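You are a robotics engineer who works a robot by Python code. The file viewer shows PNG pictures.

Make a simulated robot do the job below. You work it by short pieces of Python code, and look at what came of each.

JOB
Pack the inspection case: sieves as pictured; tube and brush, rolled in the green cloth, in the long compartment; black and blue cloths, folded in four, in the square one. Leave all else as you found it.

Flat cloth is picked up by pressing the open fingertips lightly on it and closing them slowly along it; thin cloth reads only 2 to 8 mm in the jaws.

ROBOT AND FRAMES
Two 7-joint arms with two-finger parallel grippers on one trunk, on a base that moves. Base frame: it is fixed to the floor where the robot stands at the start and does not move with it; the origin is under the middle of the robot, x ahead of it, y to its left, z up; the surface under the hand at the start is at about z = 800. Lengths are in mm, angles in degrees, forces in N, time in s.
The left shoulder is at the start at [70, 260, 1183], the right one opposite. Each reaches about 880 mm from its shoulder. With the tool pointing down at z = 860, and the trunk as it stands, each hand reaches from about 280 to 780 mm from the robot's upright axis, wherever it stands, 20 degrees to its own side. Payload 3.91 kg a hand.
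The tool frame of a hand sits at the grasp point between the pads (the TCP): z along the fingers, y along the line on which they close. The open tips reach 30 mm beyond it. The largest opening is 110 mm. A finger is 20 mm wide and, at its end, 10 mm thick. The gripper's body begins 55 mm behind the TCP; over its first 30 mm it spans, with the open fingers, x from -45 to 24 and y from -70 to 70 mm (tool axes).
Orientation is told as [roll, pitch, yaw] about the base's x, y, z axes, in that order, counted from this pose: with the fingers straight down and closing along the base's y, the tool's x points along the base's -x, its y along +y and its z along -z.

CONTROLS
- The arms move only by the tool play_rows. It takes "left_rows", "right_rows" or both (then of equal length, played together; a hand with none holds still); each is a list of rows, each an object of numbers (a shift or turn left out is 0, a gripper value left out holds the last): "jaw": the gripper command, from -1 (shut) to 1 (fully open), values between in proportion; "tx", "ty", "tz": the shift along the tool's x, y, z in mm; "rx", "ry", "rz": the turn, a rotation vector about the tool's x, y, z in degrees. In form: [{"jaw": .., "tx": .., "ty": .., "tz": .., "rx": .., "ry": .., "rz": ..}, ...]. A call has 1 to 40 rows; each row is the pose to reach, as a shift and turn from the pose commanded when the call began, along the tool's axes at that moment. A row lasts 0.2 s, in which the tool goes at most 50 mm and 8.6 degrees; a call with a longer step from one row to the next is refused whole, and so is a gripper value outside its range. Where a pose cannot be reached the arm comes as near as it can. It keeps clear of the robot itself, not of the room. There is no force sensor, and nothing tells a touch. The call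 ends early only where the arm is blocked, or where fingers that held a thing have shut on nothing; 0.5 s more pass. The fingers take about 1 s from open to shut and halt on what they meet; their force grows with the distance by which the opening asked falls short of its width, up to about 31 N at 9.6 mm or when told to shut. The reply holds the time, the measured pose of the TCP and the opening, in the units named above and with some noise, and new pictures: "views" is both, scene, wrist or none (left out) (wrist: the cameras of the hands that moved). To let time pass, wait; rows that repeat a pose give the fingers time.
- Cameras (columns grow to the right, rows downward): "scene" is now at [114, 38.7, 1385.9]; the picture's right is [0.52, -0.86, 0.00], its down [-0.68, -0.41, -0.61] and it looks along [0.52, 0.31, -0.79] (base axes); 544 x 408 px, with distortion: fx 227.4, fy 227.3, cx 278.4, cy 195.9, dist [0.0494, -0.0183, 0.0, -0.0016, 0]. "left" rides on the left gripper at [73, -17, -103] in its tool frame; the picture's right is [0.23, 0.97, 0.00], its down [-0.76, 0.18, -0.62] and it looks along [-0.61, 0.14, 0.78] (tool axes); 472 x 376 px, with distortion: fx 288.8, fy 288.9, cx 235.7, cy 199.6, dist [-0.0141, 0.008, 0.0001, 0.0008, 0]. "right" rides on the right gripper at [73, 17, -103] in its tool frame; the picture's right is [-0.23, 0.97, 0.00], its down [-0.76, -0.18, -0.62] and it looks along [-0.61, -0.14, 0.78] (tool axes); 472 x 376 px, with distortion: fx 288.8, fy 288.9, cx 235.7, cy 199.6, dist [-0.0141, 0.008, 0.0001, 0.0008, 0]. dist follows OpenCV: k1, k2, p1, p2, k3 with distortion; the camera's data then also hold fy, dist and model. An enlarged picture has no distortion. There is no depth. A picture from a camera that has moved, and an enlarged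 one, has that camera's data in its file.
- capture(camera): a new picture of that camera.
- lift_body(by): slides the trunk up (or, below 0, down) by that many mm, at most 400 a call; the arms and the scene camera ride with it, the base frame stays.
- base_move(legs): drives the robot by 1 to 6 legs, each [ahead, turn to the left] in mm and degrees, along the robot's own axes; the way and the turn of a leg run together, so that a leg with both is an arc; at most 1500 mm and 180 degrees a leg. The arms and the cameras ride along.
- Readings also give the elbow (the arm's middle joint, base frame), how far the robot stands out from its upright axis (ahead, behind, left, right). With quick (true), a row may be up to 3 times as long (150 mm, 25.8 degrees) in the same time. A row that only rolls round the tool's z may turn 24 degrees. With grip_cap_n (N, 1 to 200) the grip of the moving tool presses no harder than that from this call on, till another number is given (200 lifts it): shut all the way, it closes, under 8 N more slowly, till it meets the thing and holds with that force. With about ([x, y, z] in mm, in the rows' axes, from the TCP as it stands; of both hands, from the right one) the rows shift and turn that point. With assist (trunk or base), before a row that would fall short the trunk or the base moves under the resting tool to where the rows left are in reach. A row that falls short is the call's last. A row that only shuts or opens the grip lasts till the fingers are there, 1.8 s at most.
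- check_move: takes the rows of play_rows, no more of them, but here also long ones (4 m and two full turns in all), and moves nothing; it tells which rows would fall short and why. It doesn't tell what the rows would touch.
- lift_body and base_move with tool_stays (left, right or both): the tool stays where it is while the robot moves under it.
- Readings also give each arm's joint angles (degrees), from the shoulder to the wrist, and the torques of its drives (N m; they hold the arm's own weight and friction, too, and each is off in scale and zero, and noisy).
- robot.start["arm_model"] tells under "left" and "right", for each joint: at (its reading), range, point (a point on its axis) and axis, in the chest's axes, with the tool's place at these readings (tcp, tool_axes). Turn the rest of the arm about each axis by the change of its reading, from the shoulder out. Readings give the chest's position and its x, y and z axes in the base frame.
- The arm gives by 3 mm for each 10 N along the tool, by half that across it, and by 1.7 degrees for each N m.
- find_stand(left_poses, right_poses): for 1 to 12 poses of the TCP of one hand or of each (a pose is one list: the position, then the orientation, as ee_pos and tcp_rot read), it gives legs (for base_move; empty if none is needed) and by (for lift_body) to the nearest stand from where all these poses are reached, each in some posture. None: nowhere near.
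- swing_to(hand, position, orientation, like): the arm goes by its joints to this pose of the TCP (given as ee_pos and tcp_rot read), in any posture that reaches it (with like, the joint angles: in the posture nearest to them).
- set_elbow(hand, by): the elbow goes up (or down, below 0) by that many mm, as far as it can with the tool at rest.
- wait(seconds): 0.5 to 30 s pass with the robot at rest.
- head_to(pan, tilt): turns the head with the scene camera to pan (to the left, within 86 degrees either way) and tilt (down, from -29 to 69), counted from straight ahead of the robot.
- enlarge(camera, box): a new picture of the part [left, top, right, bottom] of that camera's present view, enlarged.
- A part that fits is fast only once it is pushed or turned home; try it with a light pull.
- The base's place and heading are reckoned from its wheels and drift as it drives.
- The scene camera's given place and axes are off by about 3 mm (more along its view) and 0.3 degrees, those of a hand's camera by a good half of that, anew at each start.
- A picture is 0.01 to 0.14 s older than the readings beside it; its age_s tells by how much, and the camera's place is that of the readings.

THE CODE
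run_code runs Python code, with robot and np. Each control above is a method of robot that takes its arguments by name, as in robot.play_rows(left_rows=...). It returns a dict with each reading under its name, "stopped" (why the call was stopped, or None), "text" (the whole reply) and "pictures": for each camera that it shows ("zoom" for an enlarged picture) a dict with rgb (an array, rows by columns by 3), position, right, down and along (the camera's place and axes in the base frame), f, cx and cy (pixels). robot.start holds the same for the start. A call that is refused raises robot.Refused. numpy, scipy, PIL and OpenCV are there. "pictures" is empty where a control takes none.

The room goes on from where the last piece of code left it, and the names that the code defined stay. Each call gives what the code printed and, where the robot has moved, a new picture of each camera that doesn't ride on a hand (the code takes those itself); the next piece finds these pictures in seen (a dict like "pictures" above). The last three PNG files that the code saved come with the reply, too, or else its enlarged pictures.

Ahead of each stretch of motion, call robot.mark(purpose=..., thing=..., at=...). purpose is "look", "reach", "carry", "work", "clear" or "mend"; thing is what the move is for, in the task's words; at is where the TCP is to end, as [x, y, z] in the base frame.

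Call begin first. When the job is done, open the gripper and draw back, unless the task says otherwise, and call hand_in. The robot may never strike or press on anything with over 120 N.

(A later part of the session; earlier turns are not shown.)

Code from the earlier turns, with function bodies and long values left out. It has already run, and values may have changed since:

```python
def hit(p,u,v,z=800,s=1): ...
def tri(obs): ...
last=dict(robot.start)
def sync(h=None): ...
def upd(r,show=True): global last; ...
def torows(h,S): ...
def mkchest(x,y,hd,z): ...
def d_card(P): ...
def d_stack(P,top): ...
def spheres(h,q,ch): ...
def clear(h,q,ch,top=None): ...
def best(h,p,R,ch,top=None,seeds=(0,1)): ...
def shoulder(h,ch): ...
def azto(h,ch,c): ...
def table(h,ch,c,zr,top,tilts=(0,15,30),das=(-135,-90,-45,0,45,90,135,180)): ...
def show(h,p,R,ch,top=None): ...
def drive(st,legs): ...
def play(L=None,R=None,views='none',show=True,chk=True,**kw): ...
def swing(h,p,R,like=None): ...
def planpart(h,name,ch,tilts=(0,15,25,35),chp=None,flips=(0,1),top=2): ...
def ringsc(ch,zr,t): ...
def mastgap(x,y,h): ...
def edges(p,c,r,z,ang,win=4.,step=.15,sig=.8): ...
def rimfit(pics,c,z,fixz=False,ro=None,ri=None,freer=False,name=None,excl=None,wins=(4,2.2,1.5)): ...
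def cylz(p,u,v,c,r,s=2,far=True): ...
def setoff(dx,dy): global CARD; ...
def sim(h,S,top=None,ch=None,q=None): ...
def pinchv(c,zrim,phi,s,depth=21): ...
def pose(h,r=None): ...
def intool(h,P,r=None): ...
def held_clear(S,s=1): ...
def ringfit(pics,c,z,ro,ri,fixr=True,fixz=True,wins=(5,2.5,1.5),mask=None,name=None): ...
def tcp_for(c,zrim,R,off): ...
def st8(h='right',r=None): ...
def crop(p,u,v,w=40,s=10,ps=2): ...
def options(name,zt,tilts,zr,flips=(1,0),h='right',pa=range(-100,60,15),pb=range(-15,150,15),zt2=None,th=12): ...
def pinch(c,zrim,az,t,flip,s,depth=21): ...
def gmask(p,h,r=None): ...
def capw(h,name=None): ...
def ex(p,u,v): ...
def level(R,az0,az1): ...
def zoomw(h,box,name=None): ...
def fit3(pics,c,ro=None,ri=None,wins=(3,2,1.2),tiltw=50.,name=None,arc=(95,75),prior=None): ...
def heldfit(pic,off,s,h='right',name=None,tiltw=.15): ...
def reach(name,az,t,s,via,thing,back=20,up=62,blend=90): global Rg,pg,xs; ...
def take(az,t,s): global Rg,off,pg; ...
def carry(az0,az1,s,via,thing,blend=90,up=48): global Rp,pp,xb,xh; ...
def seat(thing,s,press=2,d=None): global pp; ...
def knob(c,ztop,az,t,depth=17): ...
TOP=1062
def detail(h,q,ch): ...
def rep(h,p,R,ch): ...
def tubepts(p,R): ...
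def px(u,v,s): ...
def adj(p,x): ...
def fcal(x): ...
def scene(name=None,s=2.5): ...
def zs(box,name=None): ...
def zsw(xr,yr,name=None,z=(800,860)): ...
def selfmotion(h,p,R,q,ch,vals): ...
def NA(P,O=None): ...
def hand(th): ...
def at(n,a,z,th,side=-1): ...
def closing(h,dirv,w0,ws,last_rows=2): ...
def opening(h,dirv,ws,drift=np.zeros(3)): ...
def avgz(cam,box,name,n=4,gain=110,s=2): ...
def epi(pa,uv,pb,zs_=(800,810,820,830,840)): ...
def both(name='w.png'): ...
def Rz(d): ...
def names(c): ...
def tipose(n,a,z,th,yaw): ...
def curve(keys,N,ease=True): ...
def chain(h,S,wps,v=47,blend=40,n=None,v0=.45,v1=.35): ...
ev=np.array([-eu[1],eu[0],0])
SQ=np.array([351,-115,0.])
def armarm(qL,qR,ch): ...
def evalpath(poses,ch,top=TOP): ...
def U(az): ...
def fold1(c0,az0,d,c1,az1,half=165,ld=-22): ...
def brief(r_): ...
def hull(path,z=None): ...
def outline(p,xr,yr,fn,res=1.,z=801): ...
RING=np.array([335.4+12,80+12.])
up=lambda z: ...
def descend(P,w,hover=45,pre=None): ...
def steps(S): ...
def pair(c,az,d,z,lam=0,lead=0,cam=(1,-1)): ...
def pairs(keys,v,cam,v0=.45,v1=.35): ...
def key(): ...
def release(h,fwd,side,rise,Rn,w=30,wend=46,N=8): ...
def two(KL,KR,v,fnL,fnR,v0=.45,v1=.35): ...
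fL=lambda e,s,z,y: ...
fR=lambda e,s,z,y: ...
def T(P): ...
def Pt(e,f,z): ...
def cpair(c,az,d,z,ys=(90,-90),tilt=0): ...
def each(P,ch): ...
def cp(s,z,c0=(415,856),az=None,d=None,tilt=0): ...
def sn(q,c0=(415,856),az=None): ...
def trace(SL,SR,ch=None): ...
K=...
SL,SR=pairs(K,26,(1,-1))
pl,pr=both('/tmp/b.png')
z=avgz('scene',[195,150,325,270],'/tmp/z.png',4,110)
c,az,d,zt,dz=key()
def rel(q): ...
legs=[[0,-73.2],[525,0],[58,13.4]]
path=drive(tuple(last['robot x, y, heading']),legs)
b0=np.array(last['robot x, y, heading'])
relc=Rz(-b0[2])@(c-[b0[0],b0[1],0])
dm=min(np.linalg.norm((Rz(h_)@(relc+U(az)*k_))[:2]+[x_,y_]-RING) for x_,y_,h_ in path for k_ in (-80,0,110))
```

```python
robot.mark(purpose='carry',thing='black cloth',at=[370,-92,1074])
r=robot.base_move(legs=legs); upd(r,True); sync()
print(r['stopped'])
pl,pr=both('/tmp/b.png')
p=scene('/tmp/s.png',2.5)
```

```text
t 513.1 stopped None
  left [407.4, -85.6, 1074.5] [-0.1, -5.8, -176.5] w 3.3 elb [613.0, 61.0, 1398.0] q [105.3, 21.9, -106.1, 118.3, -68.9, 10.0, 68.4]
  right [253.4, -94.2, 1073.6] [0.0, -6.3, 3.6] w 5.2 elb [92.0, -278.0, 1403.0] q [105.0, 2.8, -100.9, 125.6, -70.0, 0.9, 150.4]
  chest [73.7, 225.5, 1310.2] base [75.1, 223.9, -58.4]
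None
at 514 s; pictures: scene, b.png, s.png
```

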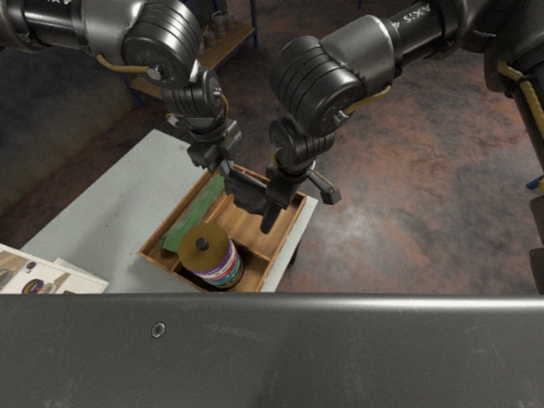

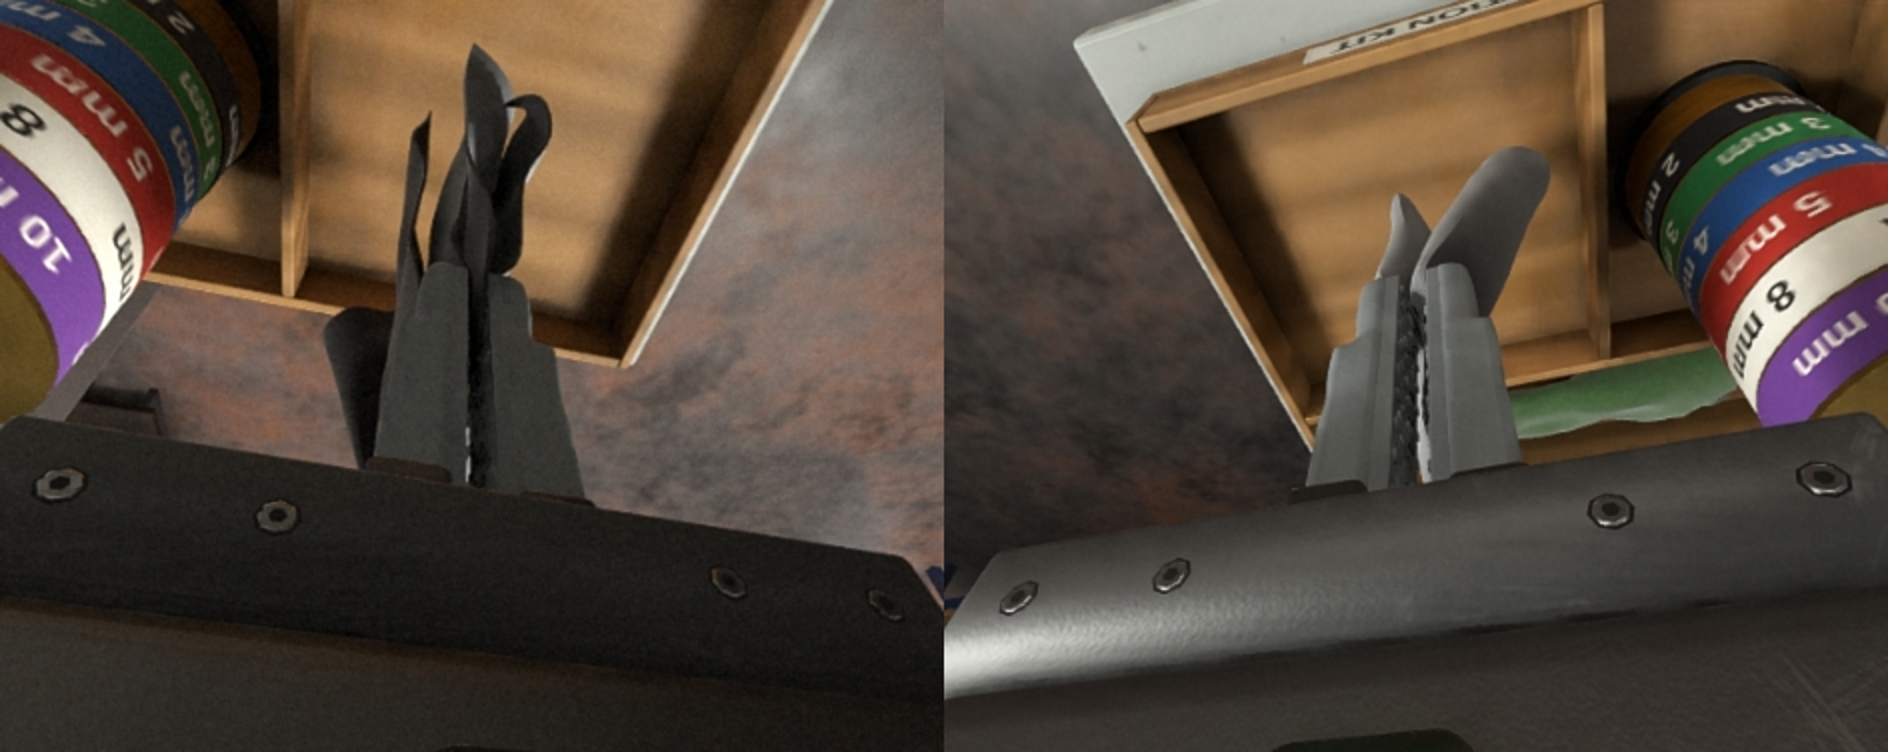

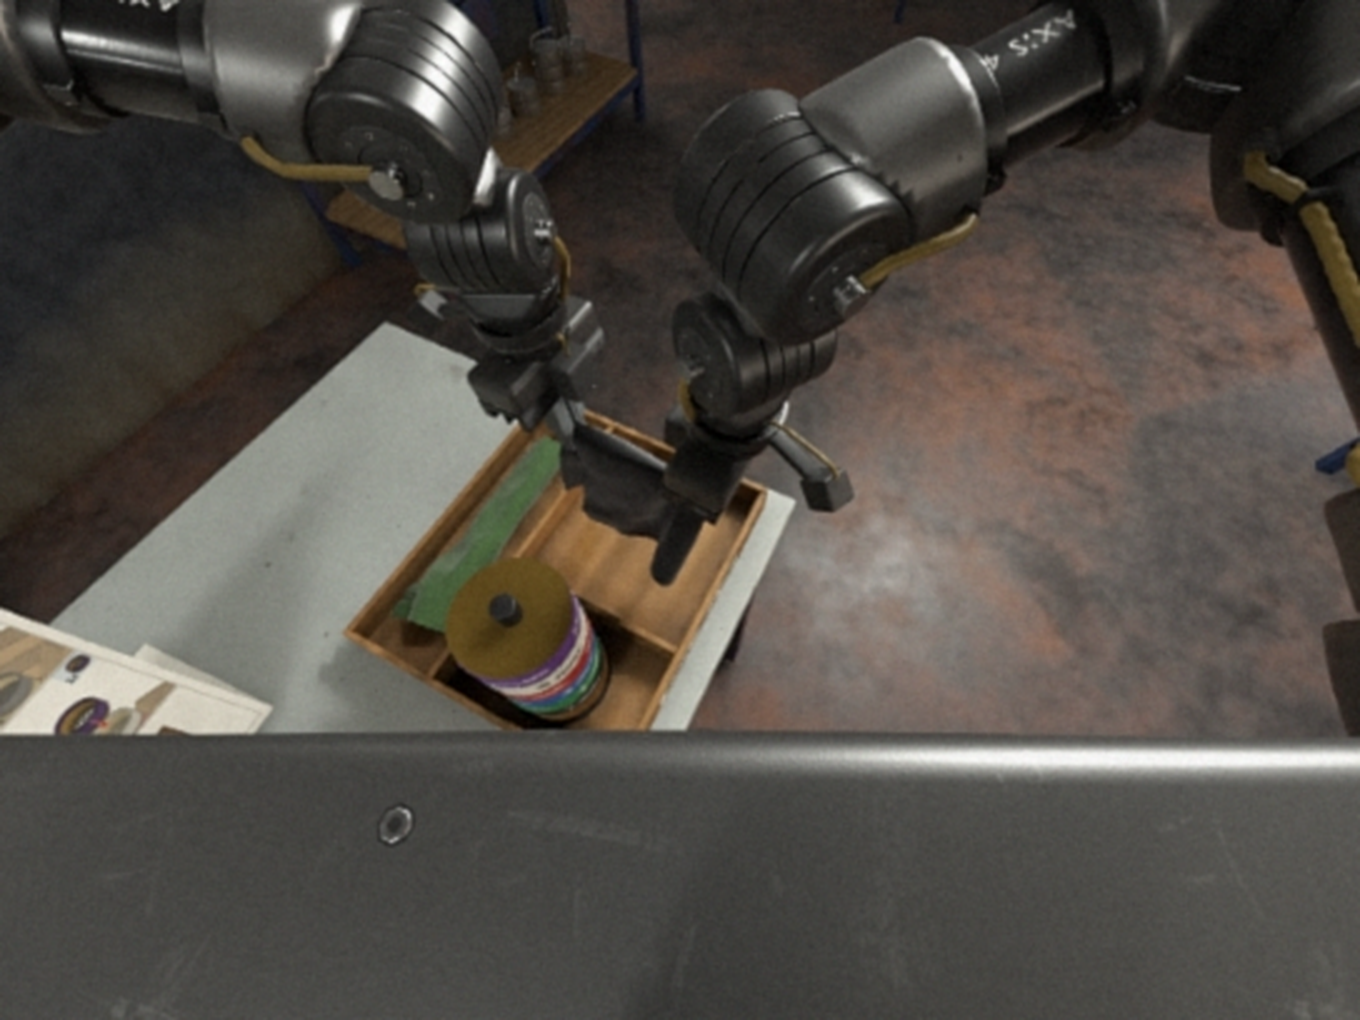

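```python
for nm,(P_,u,v) in dict(FR_r=(pr,1141-944,131),FL_r=(pr,1588-944,8),BL_r=(pr,1598-944,358),BR_r=(pr,1308-944,420),FL_l=(pl,294,296),FR_l=(pl,619,360)).items():
    print(nm,np.round(hit(P_,u,v,850,2),1))
print('knob',hit(p,503,606,1059,2.5),'lid',hit(p,510,620,1036,2.5))
print('scene FL',hit(p,675,646,850,2.5),'FR',hit(p,760,491,850,2.5))
print(tri([(pl,294,296,2),(pr,1588-944,8,2)]),tri([(pl,619,360,2),(pr,1141-944,131,2)]))
```

```text
FR_r [ 257.  -235.3  850. ]
FL_r [241.   -4.4 850. ]
BL_r [462.4  12.4 850. ]
BR_r [ 486.2 -213.3  850. ]
FL_l [243.7  -6.1 850. ]
FR_l [ 259.3 -235.3  850. ]
knob [ 345.7   84.  1059. ] lid [ 343.5   87.8 1036. ]
scene FL [245.7  -3.4 850. ] FR [ 260.9 -234.   850. ]
(array([241.5,  -4.7, 847.4]), [0.9, 0.9]) (array([ 257.7, -236.5,  847.6]), [0.1, 0.1])
at 514 s; pictures: none, as the robot has not moved
```

```python
RING=np.array([345.,86.]); setoff(10,4)
SQ2=np.array([362,-111,0.]); AE=4.3
c,az,d,zt,dz=key(); print(c,az,d,zt, (c-SQ2)@U(AE),(c-SQ2)@U(AE+90))
def kk(u,v,zz,ld,dd=148,dzz=0): 
    q=SQ2+U(AE)*u+U(AE+90)*v; return (q[0],q[1],AE,dd,zz,6,6,ld,dzz)
K=[(c[0],c[1],az,d,zt,6,6,0,dz),kk(-14,58,1003,13),kk(-8,70,958,21),kk(-8,55,930,23),kk(-8,22,900,24),kk(-8,-15,868,25),kk(-8,-45,843,25),kk(-8,-56,832,25)]
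SL,SR=pairs(K,20,(1,-1))
for o in trace(SL,SR): print(o)
print(sim('left',SL,TOP),sim('right',SR,TOP))
print(robot.check_move(left_rows=torows('left',SL),right_rows=torows('right',SR))['text'])
```

```text
[330.5 -89.9   0. ] 3.2013873574354537 147.9160766673593 1044.653624193824 -29.79843612155146 23.43716655756214
(76, np.float64(0.1), np.float64(0.1), [105, 22, -106, 118, -69, 11, 68], [104, 3, -101, 125, -69, 2, 150])
(76, np.float64(0.0), np.float64(0.0), [104, 22, -107, 117, -70, 13, 67], [102, 3, -101, 123, -68, 2, 148])
(76, np.float64(0.0), np.float64(0.0), [103, 22, -108, 116, -70, 15, 66], [100, 4, -101, 122, -66, 3, 146])
(76, np.float64(0.0), np.float64(0.0), [102, 21, -110, 114, -71, 16, 65], [97, 4, -101, 120, -65, 3, 143])
(76, np.float64(0.0), np.float64(0.0), [100, 20, -111, 111, -71, 18, 63], [95, 5, -102, 118, -63, 3, 141])
(76, np.float64(0.0), np.float64(0.0), [98, 19, -113, 108, -72, 19, 61], [92, 6, -103, 116, -61, 4, 138])
(76, np.float64(0.0), np.float64(0.0), [96, 18, -115, 105, -72, 21, 59], [89, 6, -104, 113, -59, 4, 134])
(76, np.float64(0.0), np.float64(0.0), [94, 16, -116, 101, -72, 21, 57], [87, 7, -105, 111, -58, 4, 131])
(76, np.float64(0.0), np.float64(0.0), [93, 14, -117, 96, -72, 22, 54], [85, 8, -106, 108, -57, 5, 127])
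(76, np.float64(0.0), np.float64(0.0), [91, 12, -119, 91, -72, 23, 51], [84, 9, -107, 105, -56, 6, 123])
(76, np.float64(0.0), np.float64(0.0), [90, 9, -120, 85, -71, 25, 48], [83, 9, -108, 101, -56, 8, 119])
(75, np.float64(0.0), np.float64(0.0), [89, 6, -122, 78, -71, 27, 44], [82, 10, -109, 98, -55, 9, 116])
(71, np.float64(0.0), np.float64(0.0), [88, 3, -124, 72, -71, 29, 41], [81, 10, -110, 94, -54, 11, 112])
(67, np.float64(0.0), np.float64(0.0), [86, 0, -127, 64, -71, 32, 37], [81, 10, -112, 91, -54, 13, 109])
(61, np.float64(0.1), np.float64(0.0), [84, -4, -130, 56, -71, 36, 34], [80, 10, -113, 87, -53, 14, 106])
(53, np.float64(0.2), np.float64(0.0), [82, -9, -135, 46, -70, 41, 30], [79, 10, -114, 83, -52, 16, 103])
(45, np.float64(0.2), np.float64(0.0), [80, -12, -141, 38, -69, 48, 27], [79, 9, -115, 80, -52, 17, 101])
(39, np.float64(0.3), np.float64(0.1), [77, -15, -145, 31, -71, 51, 23], [78, 9, -115, 78, -52, 18, 100])
{'card': 343, 'stack': 106, 'stackH': 51, 'low': 29, 'chest': 225, 'margin': 2, 'err': np.float64(0.3), 'q': [77, -15, -145, 31, -71, 51, 23]} {'card': 498, 'stack': 112, 'stackH': 56, 'low': 29, 'chest': 148, 'margin': 15, 'err': np.float64(0.1), 'q': [78, 9, -115, 78, -52, 18, 100]}
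every row is in reach
at 515 s; pictures: scene
```

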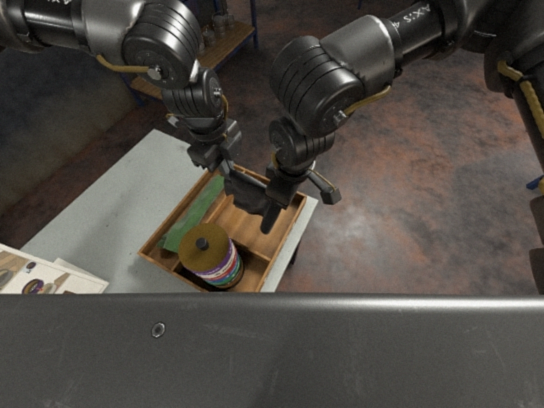

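```python
K=[(c[0],c[1],az,d,zt,6,6,0,dz),kk(-14,62,1003,14),kk(-8,80,960,22),kk(-8,64,932,23),kk(-8,28,900,23),kk(-8,4,880,23)]
SL,SR=pairs(K,19,(1,-1))
print(sim('left',SL,TOP),sim('right',SR,TOP))
robot.mark(purpose='carry',thing='black cloth',at=list(np.round(SL[-1][0])))
r=play(L=SL,R=SR)
pl,pr=both('/tmp/b.png')
z=avgz('scene',[190,160,320,270],'/tmp/z.png',4,140)
```

```text
{'card': 341, 'stack': 99, 'stackH': 44, 'low': 80, 'chest': 223, 'margin': 12, 'err': np.float64(0.1), 'q': [88, 5, -123, 75, -70, 26, 43]} {'card': 495, 'stack': 104, 'stackH': 49, 'low': 80, 'chest': 148, 'margin': 15, 'err': np.float64(0.1), 'q': [81, 10, -111, 96, -54, 8, 114]}
t 518.7 stopped None
  left [432.0, -113.9, 906.8] [-23.0, -5.8, -173.3] w 3.3 elb [535.0, -19.0, 1283.0] q [88.7, 4.6, -125.0, 75.9, -67.5, 27.5, 44.2]
  right [277.9, -125.1, 907.3] [22.9, -5.5, 2.1] w 5.2 elb [53.0, -306.0, 1243.0] q [81.5, 9.8, -110.4, 96.0, -54.7, 8.1, 113.7]
  chest [74.5, 225.1, 1309.3] base [75.1, 223.9, -58.4]
at 519 s; pictures: scene, b.png, z.png
```

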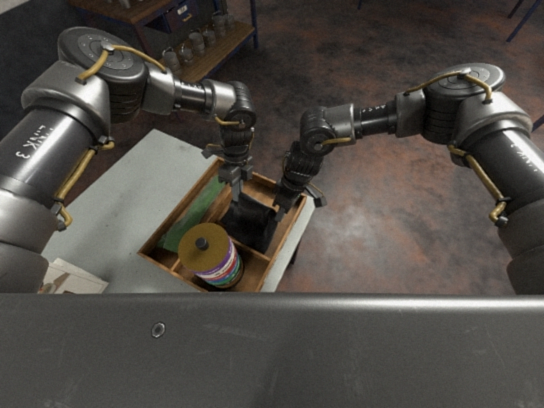

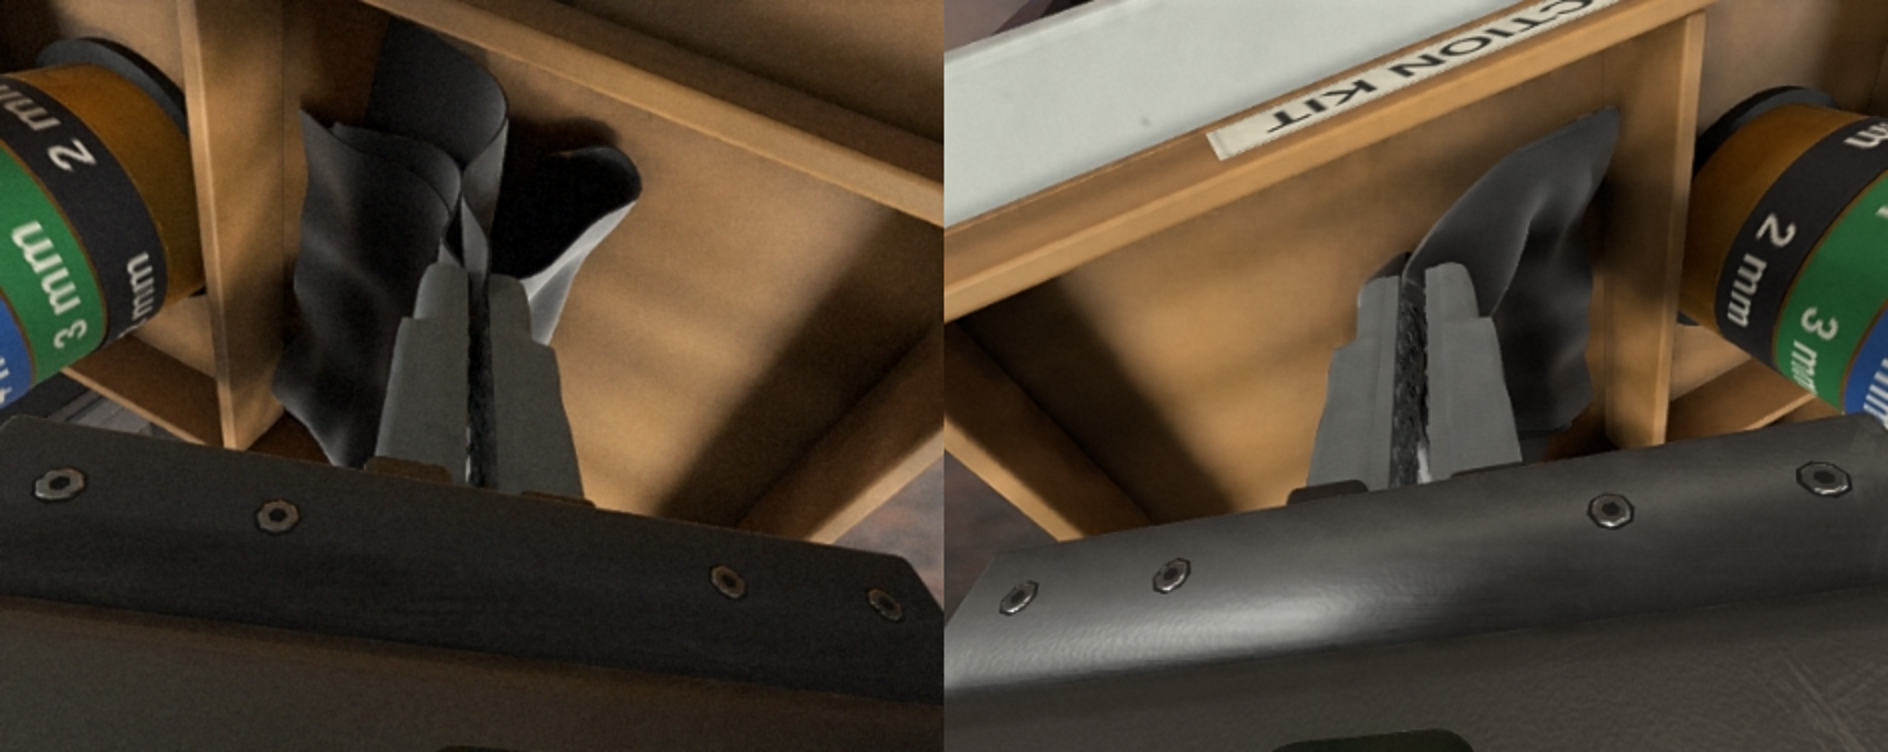

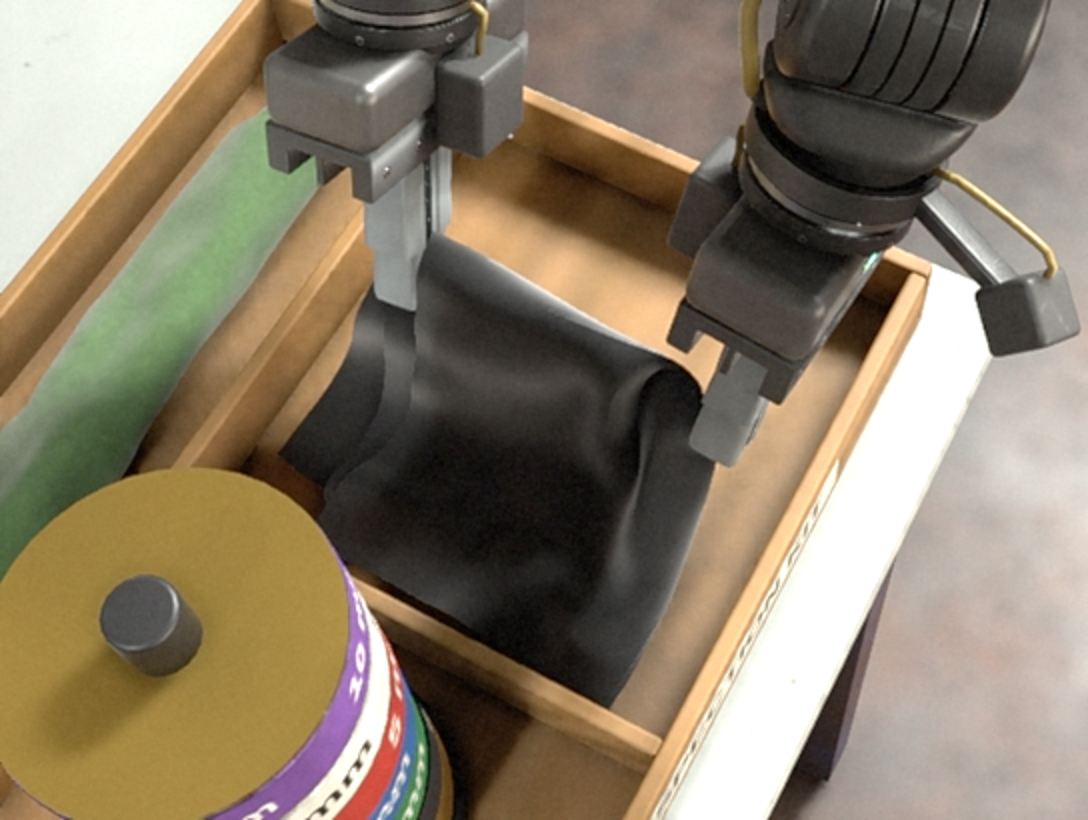

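```python
a=avgz('left',[135,5,345,173],'/tmp/zl.png',8,45)
def uv(q): v=q-SQ2; return np.round([v@U(AE),v@U(AE+90),q[2]],0)
for nm,(u,v) in dict(TL=(301,108),LL=(334,124),LR=(392,15),belly=(590,150),fL=(275,385)).items(): print(nm,uv(hit(pl,u,v,811,2)))
print('fL',uv(hit(pr,1617-944,108,815,2)))
```

```text
TL [ 65. 105. 811.]
LL [ 65.  91. 811.]
LR [105.  72. 811.]
belly [ 90.  -2. 811.]
fL [-89. 118. 811.]
fL [-80. 118. 815.]
at 519 s; pictures: zl.png
```

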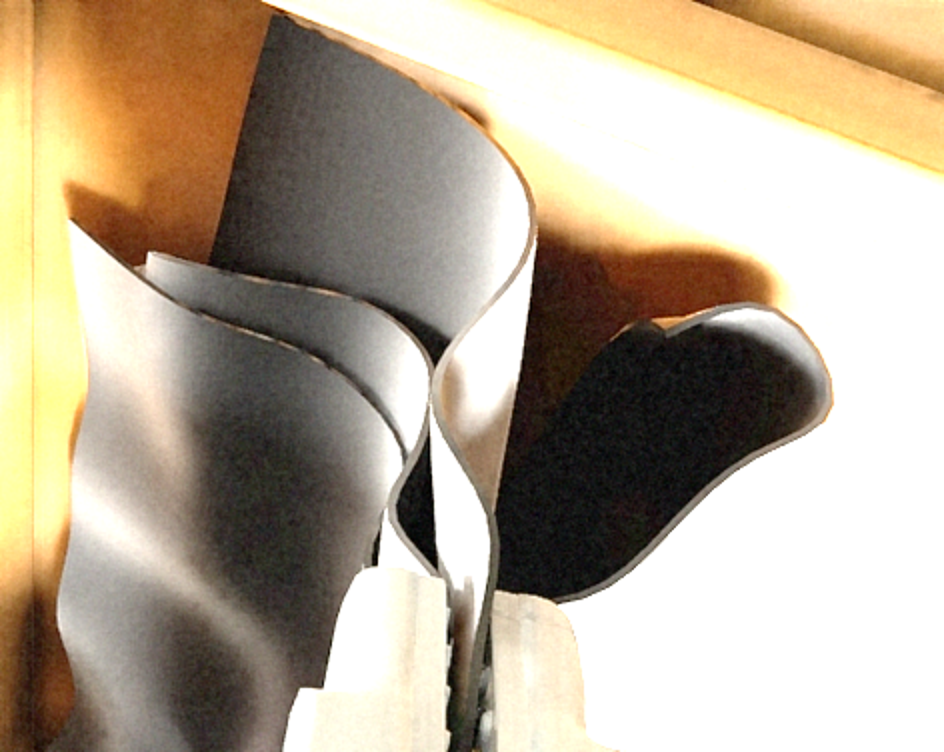

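```python
print('TR corner',uv(hit(a,632,325,809,2)))
def kk(u,v,zz,ld,dd=148,dzz=0,da=0): 
    q=SQ2+U(AE)*u+U(AE+90)*v; return (q[0],q[1],AE+da,dd,zz,6,6,ld,dzz)
K=[kk(-8,4,880,23),kk(-8,22,930,20),kk(-10,50,978,17,da=2),kk(-12,86,985,16,da=4),kk(-12,94,960,16,da=4),kk(-12,92,932,16,da=4),kk(-12,70,912,17,da=3),kk(-11,28,893,19,da=1),kk(-10,-6,874,21)]
SL,SR=pairs(K,19,(1,-1))
print(sim('left',SL,TOP),sim('right',SR,TOP))
def boxgap(S):
    B=np.array([[x,y,zz] for x in (-30,24) for y in (-70,-35,0,35,70) for zz in (-55,-85,-115)]+[[-62,y,zz] for y in (-22,22) for zz in (-60,-110)])
    g=1e9
    for p_,R_,_ in S:
        Q=p_+B@R_.T; rr=np.linalg.norm(Q[:,:2]-RING,axis=1)-53
        g=min(g,np.where(Q[:,2]<1038,rr,np.hypot(np.maximum(rr,0),Q[:,2]-1038)).min())
    return round(g)
print(boxgap(SL),boxgap(SR),len(SL))
print(robot.check_move(left_rows=torows('left',SL),right_rows=torows('right',SR))['text'])
print(hit(z,150,605,1059,2), hit(z,165,645,1036,2))
```

```text
TR corner [ 84.   9. 809.]
{'card': 316, 'stack': 65, 'stackH': 14, 'low': 78, 'chest': 195, 'margin': 15, 'err': np.float64(0.1), 'q': [88, 4, -124, 75, -68, 25, 44]} {'card': 478, 'stack': 83, 'stackH': 33, 'low': 78, 'chest': 136, 'margin': 22, 'err': np.float64(0.1), 'q': [82, 10, -111, 96, -55, 7, 113]}
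18 40 20
every row is in reach
[ 344.7   81.6 1059. ] [ 344.1   85.8 1036. ]
at 519 s; pictures: scene
```

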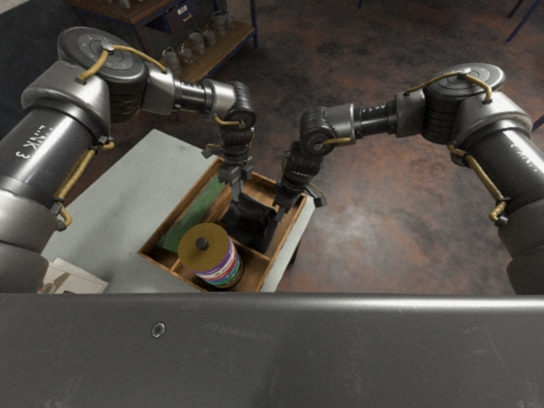

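```python
pts=np.array([hit(z,u,v,1036,2)[:2] for u,v in [(0,582),(50,520),(120,478),(185,467),(260,481),(320,528),(348,590),(350,650),(325,720),(270,782),(200,815)]])
A_=np.c_[2*pts,np.ones(len(pts))]; s_=np.linalg.lstsq(A_,(pts**2).sum(1),rcond=None)[0]; print(s_[:2],np.sqrt(s_[2]+s_[:2]@s_[:2]))
print('divider via scene',uv(hit(z,657,748,850,2)),'FR',uv(hit(z,912,274,850,2)))
for ld,u0,v0_ in [(19,-8,94),(21,-6,96),(22,-6,100)]:
    K=[kk(-8,4,880,23),kk(-8,22,930,22),kk(-8,50,980,ld,da=2),kk(u0,v0_-8,988,ld,da=3),kk(u0,v0_,962,ld,da=3),kk(u0,v0_-2,932,ld,da=3),kk(-9,72,912,ld,da=3),kk(-10,28,893,21,da=1),kk(-10,-6,874,22)]
    SL,SR=pairs(K,19,(1,-1)); print(ld,boxgap(SL),boxgap(SR),sim('left',SL,TOP)['stackH'],sim('right',SR,TOP)['stackH'])
```

```text
[345.5  84.5] 52.219569993228745
divider via scene [-113.  121.  850.] FR [-113. -114.  850.]
19 26 40 22 34
21 29 40 25 35
22 28 39 24 33
at 519 s; pictures: none, as the robot has not moved
```

```python
RING=np.array([345.5,84.5]); ld,u0,v0_=21,-6,96
K=[kk(-8,4,880,23),kk(-8,20,935,22),kk(-8,48,984,ld,da=2),kk(u0,v0_-8,990,ld,da=3),kk(u0,v0_,965,ld,da=3),kk(u0,v0_-2,934,ld,da=3),kk(-9,74,914,ld,da=3),kk(-10,34,895,21,da=1)]
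SL,SR=pairs(K,16,(1,-1))
robot.mark(purpose='mend',thing='black cloth',at=list(np.round(SL[-1][0])))
r=play(L=SL,R=SR)
pl,pr=both('/tmp/b.png')
a=avgz('left',[135,5,345,173],'/tmp/zl.png',8,45)
z=avgz('scene',[190,160,320,270],'/tmp/z.png',4,140)
```

```text
t 523.2 stopped None
  left [428.0, -81.6, 922.6] [-21.1, -5.6, -172.7] w 3.3 elb [568.0, 4.0, 1297.0] q [90.1, 10.8, -121.6, 89.2, -66.8, 20.7, 51.7]
  right [273.9, -95.4, 922.7] [21.2, -5.5, 3.4] w 5.2 elb [63.0, -302.0, 1251.0] q [82.3, 8.1, -109.5, 102.1, -56.0, 3.9, 119.3]
  chest [74.7, 225.3, 1312.4] base [75.1, 223.9, -58.4]
at 523 s; pictures: scene, b.png, zl.png, z.png
```

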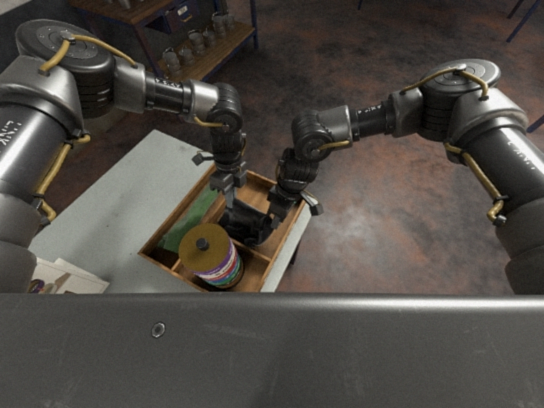

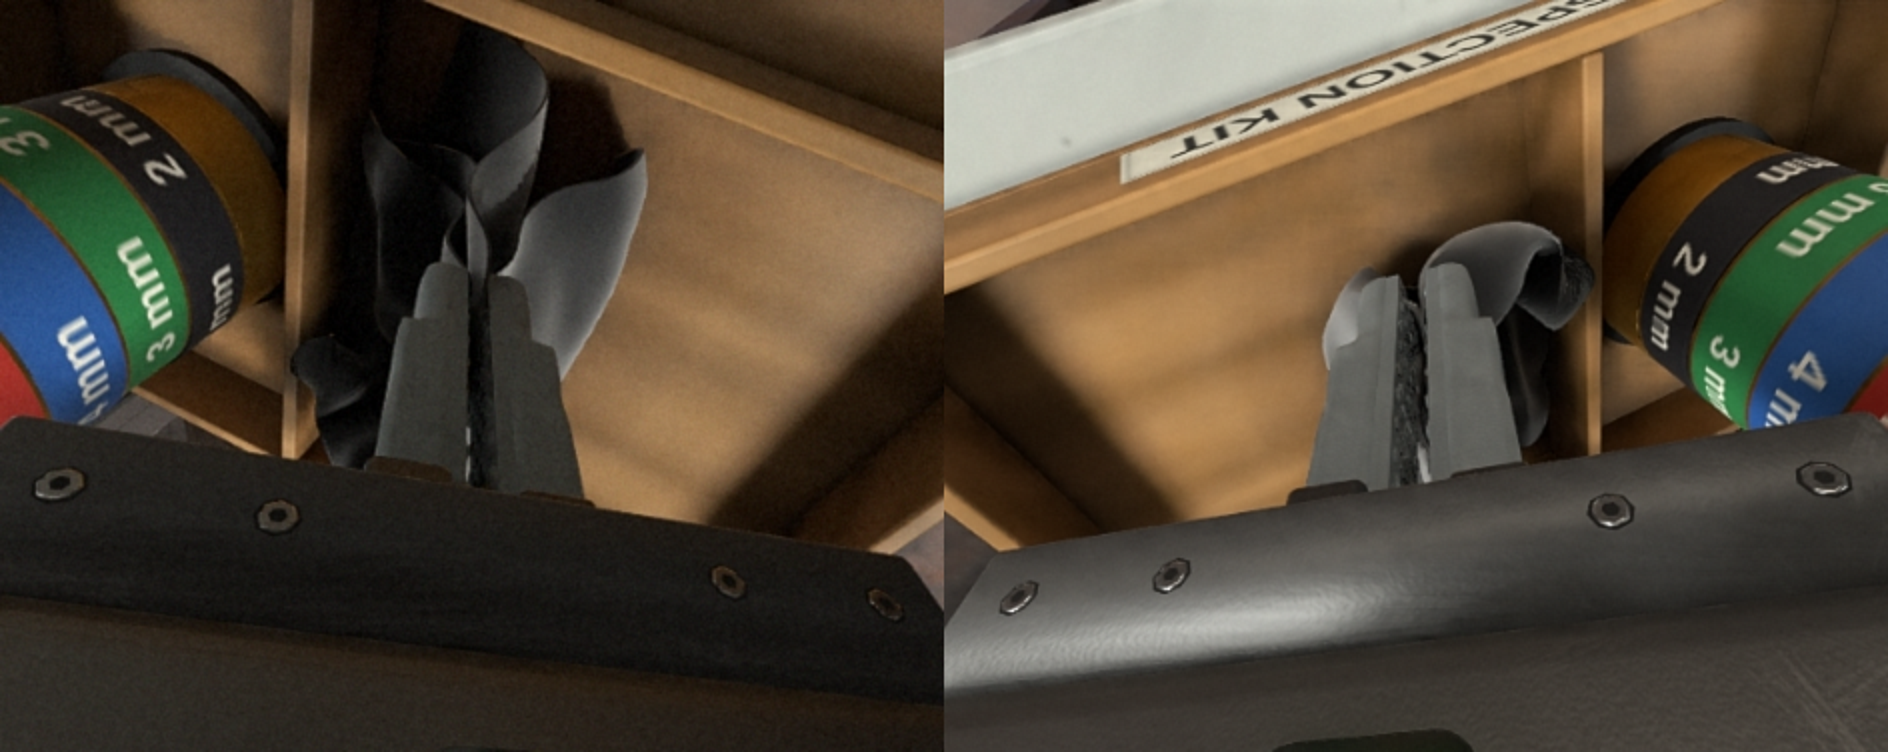

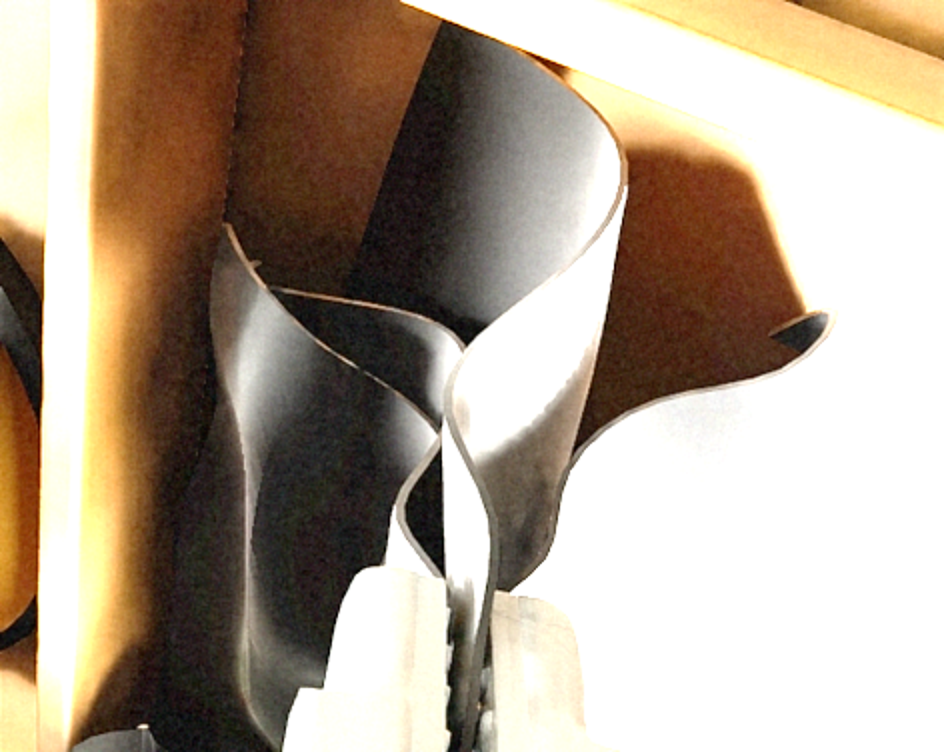

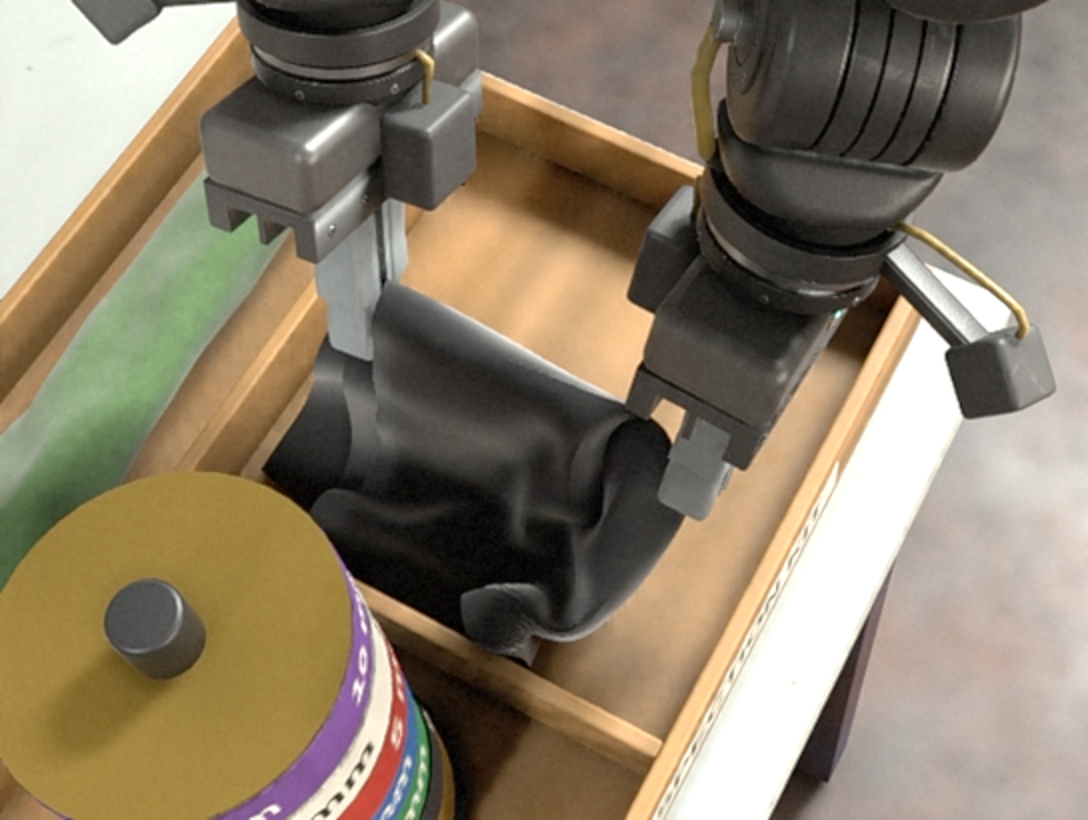

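```python
print('TR corner',uv(hit(a,772,335,809,2)),uv(hit(a,828,315,812,2)))
for nm,(u,v) in dict(TL=(225,222),LL=(268,287),LR=(440,22)).items(): print(nm,uv(hit(a,u,v,812,2)))
b=avgz('right',[170,85,345,225],'/tmp/zr.png',8,80)
a2=avgz('left',[130,60,340,228],'/tmp/zl.png',8,110)
```

```text
TR corner [ 84.  20. 809.] [ 90.  14. 812.]
TL [ 68. 112. 812.]
LL [ 61. 103. 812.]
LR [107.  82. 812.]
at 523 s; pictures: zr.png, zl.png
```

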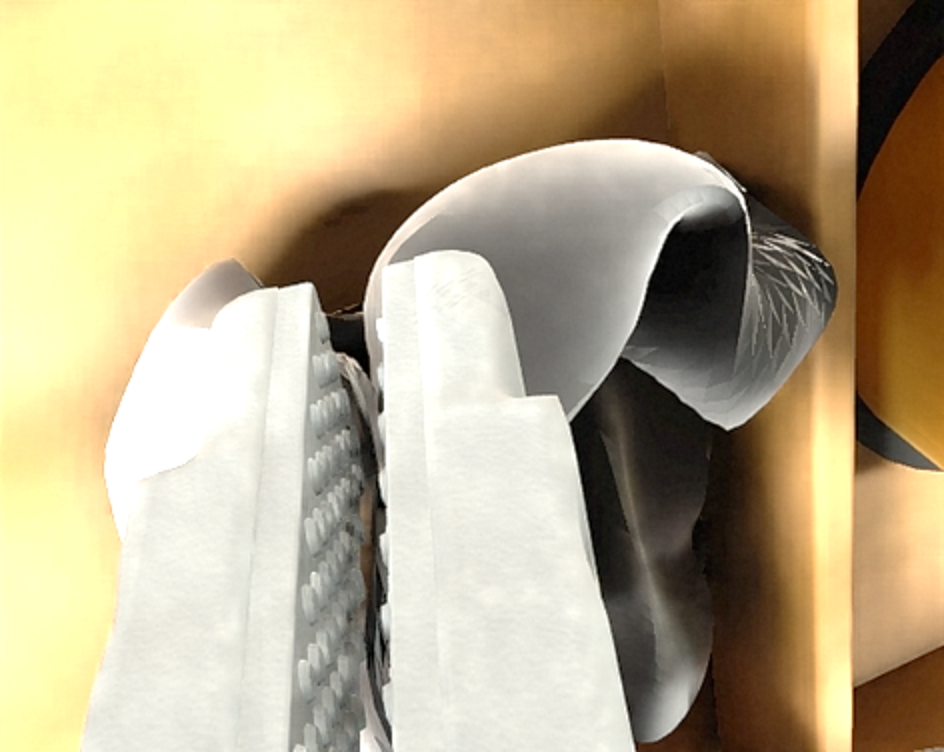

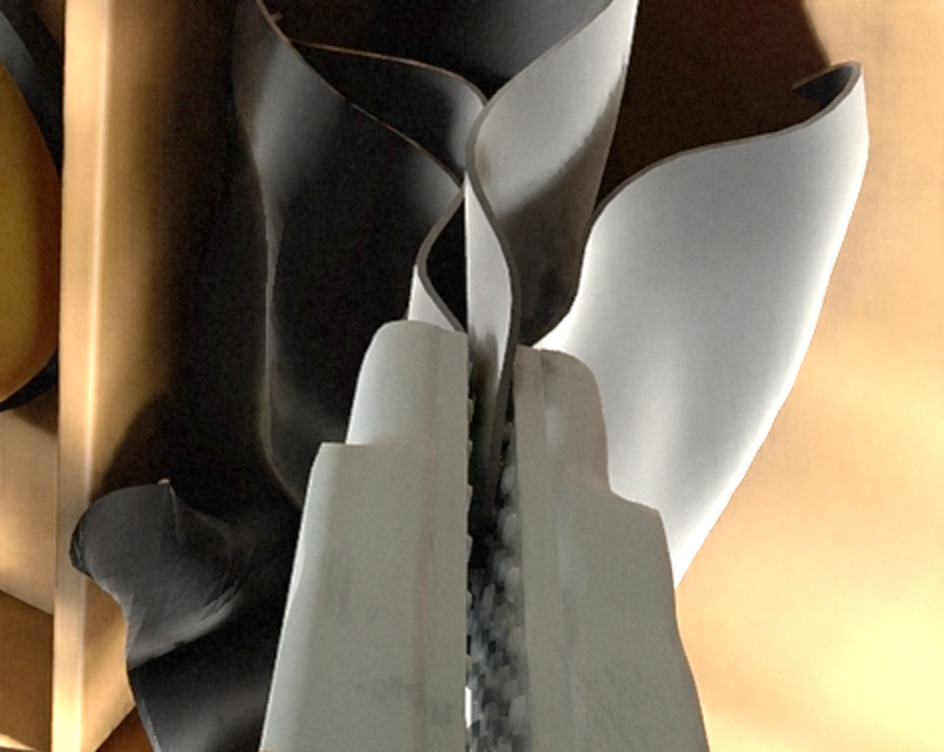

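```python
K=[kk(-10,34,895,21,da=1),kk(-10,22,940,20),kk(-11,30,992,17),kk(-11,64,998,17),kk(-11,77,962,18),kk(-11,70,930,15),kk(-11,60,908,7),kk(-12,38,884,4),kk(-13,10,858,4)]
SL,SR=pairs(K,17,(1,-1))
print(boxgap(SL),boxgap(SR),sim('left',SL,TOP),sim('right',SR,TOP),len(SL))
assert min(boxgap(SL),boxgap(SR))>=24
robot.mark(purpose='mend',thing='black cloth',at=list(np.round(SL[-1][0])))
r=play(L=SL,R=SR)
pl,pr=both('/tmp/b.png')
a=avgz('left',[115,15,345,199],'/tmp/zl.png',8,50)
z=avgz('scene',[190,160,320,270],'/tmp/z.png',4,140)
```

```text
36 46 {'card': 308, 'stack': 74, 'stackH': 33, 'low': 85, 'chest': 215, 'margin': 14, 'err': np.float64(0.1), 'q': [86, 17, -119, 97, -58, -1, 53]} {'card': 466, 'stack': 83, 'stackH': 41, 'low': 85, 'chest': 140, 'margin': 21, 'err': np.float64(0.1), 'q': [82, 2, -116, 104, -59, -14, 127]} 21
t 528.0 stopped None
  left [425.8, -97.9, 886.9] [-4.1, -5.9, -175.3] w 3.3 elb [596.0, 31.0, 1270.0] q [86.1, 16.7, -119.0, 97.6, -58.3, -0.6, 52.7]
  right [271.8, -109.9, 887.3] [4.1, -5.8, 3.9] w 5.2 elb [95.0, -283.0, 1246.0] q [82.4, 2.4, -115.2, 104.6, -59.6, -14.0, 126.7]
  chest [74.8, 225.2, 1309.8] base [75.1, 223.9, -58.4]
at 528 s; pictures: scene, b.png, zl.png, z.png
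```

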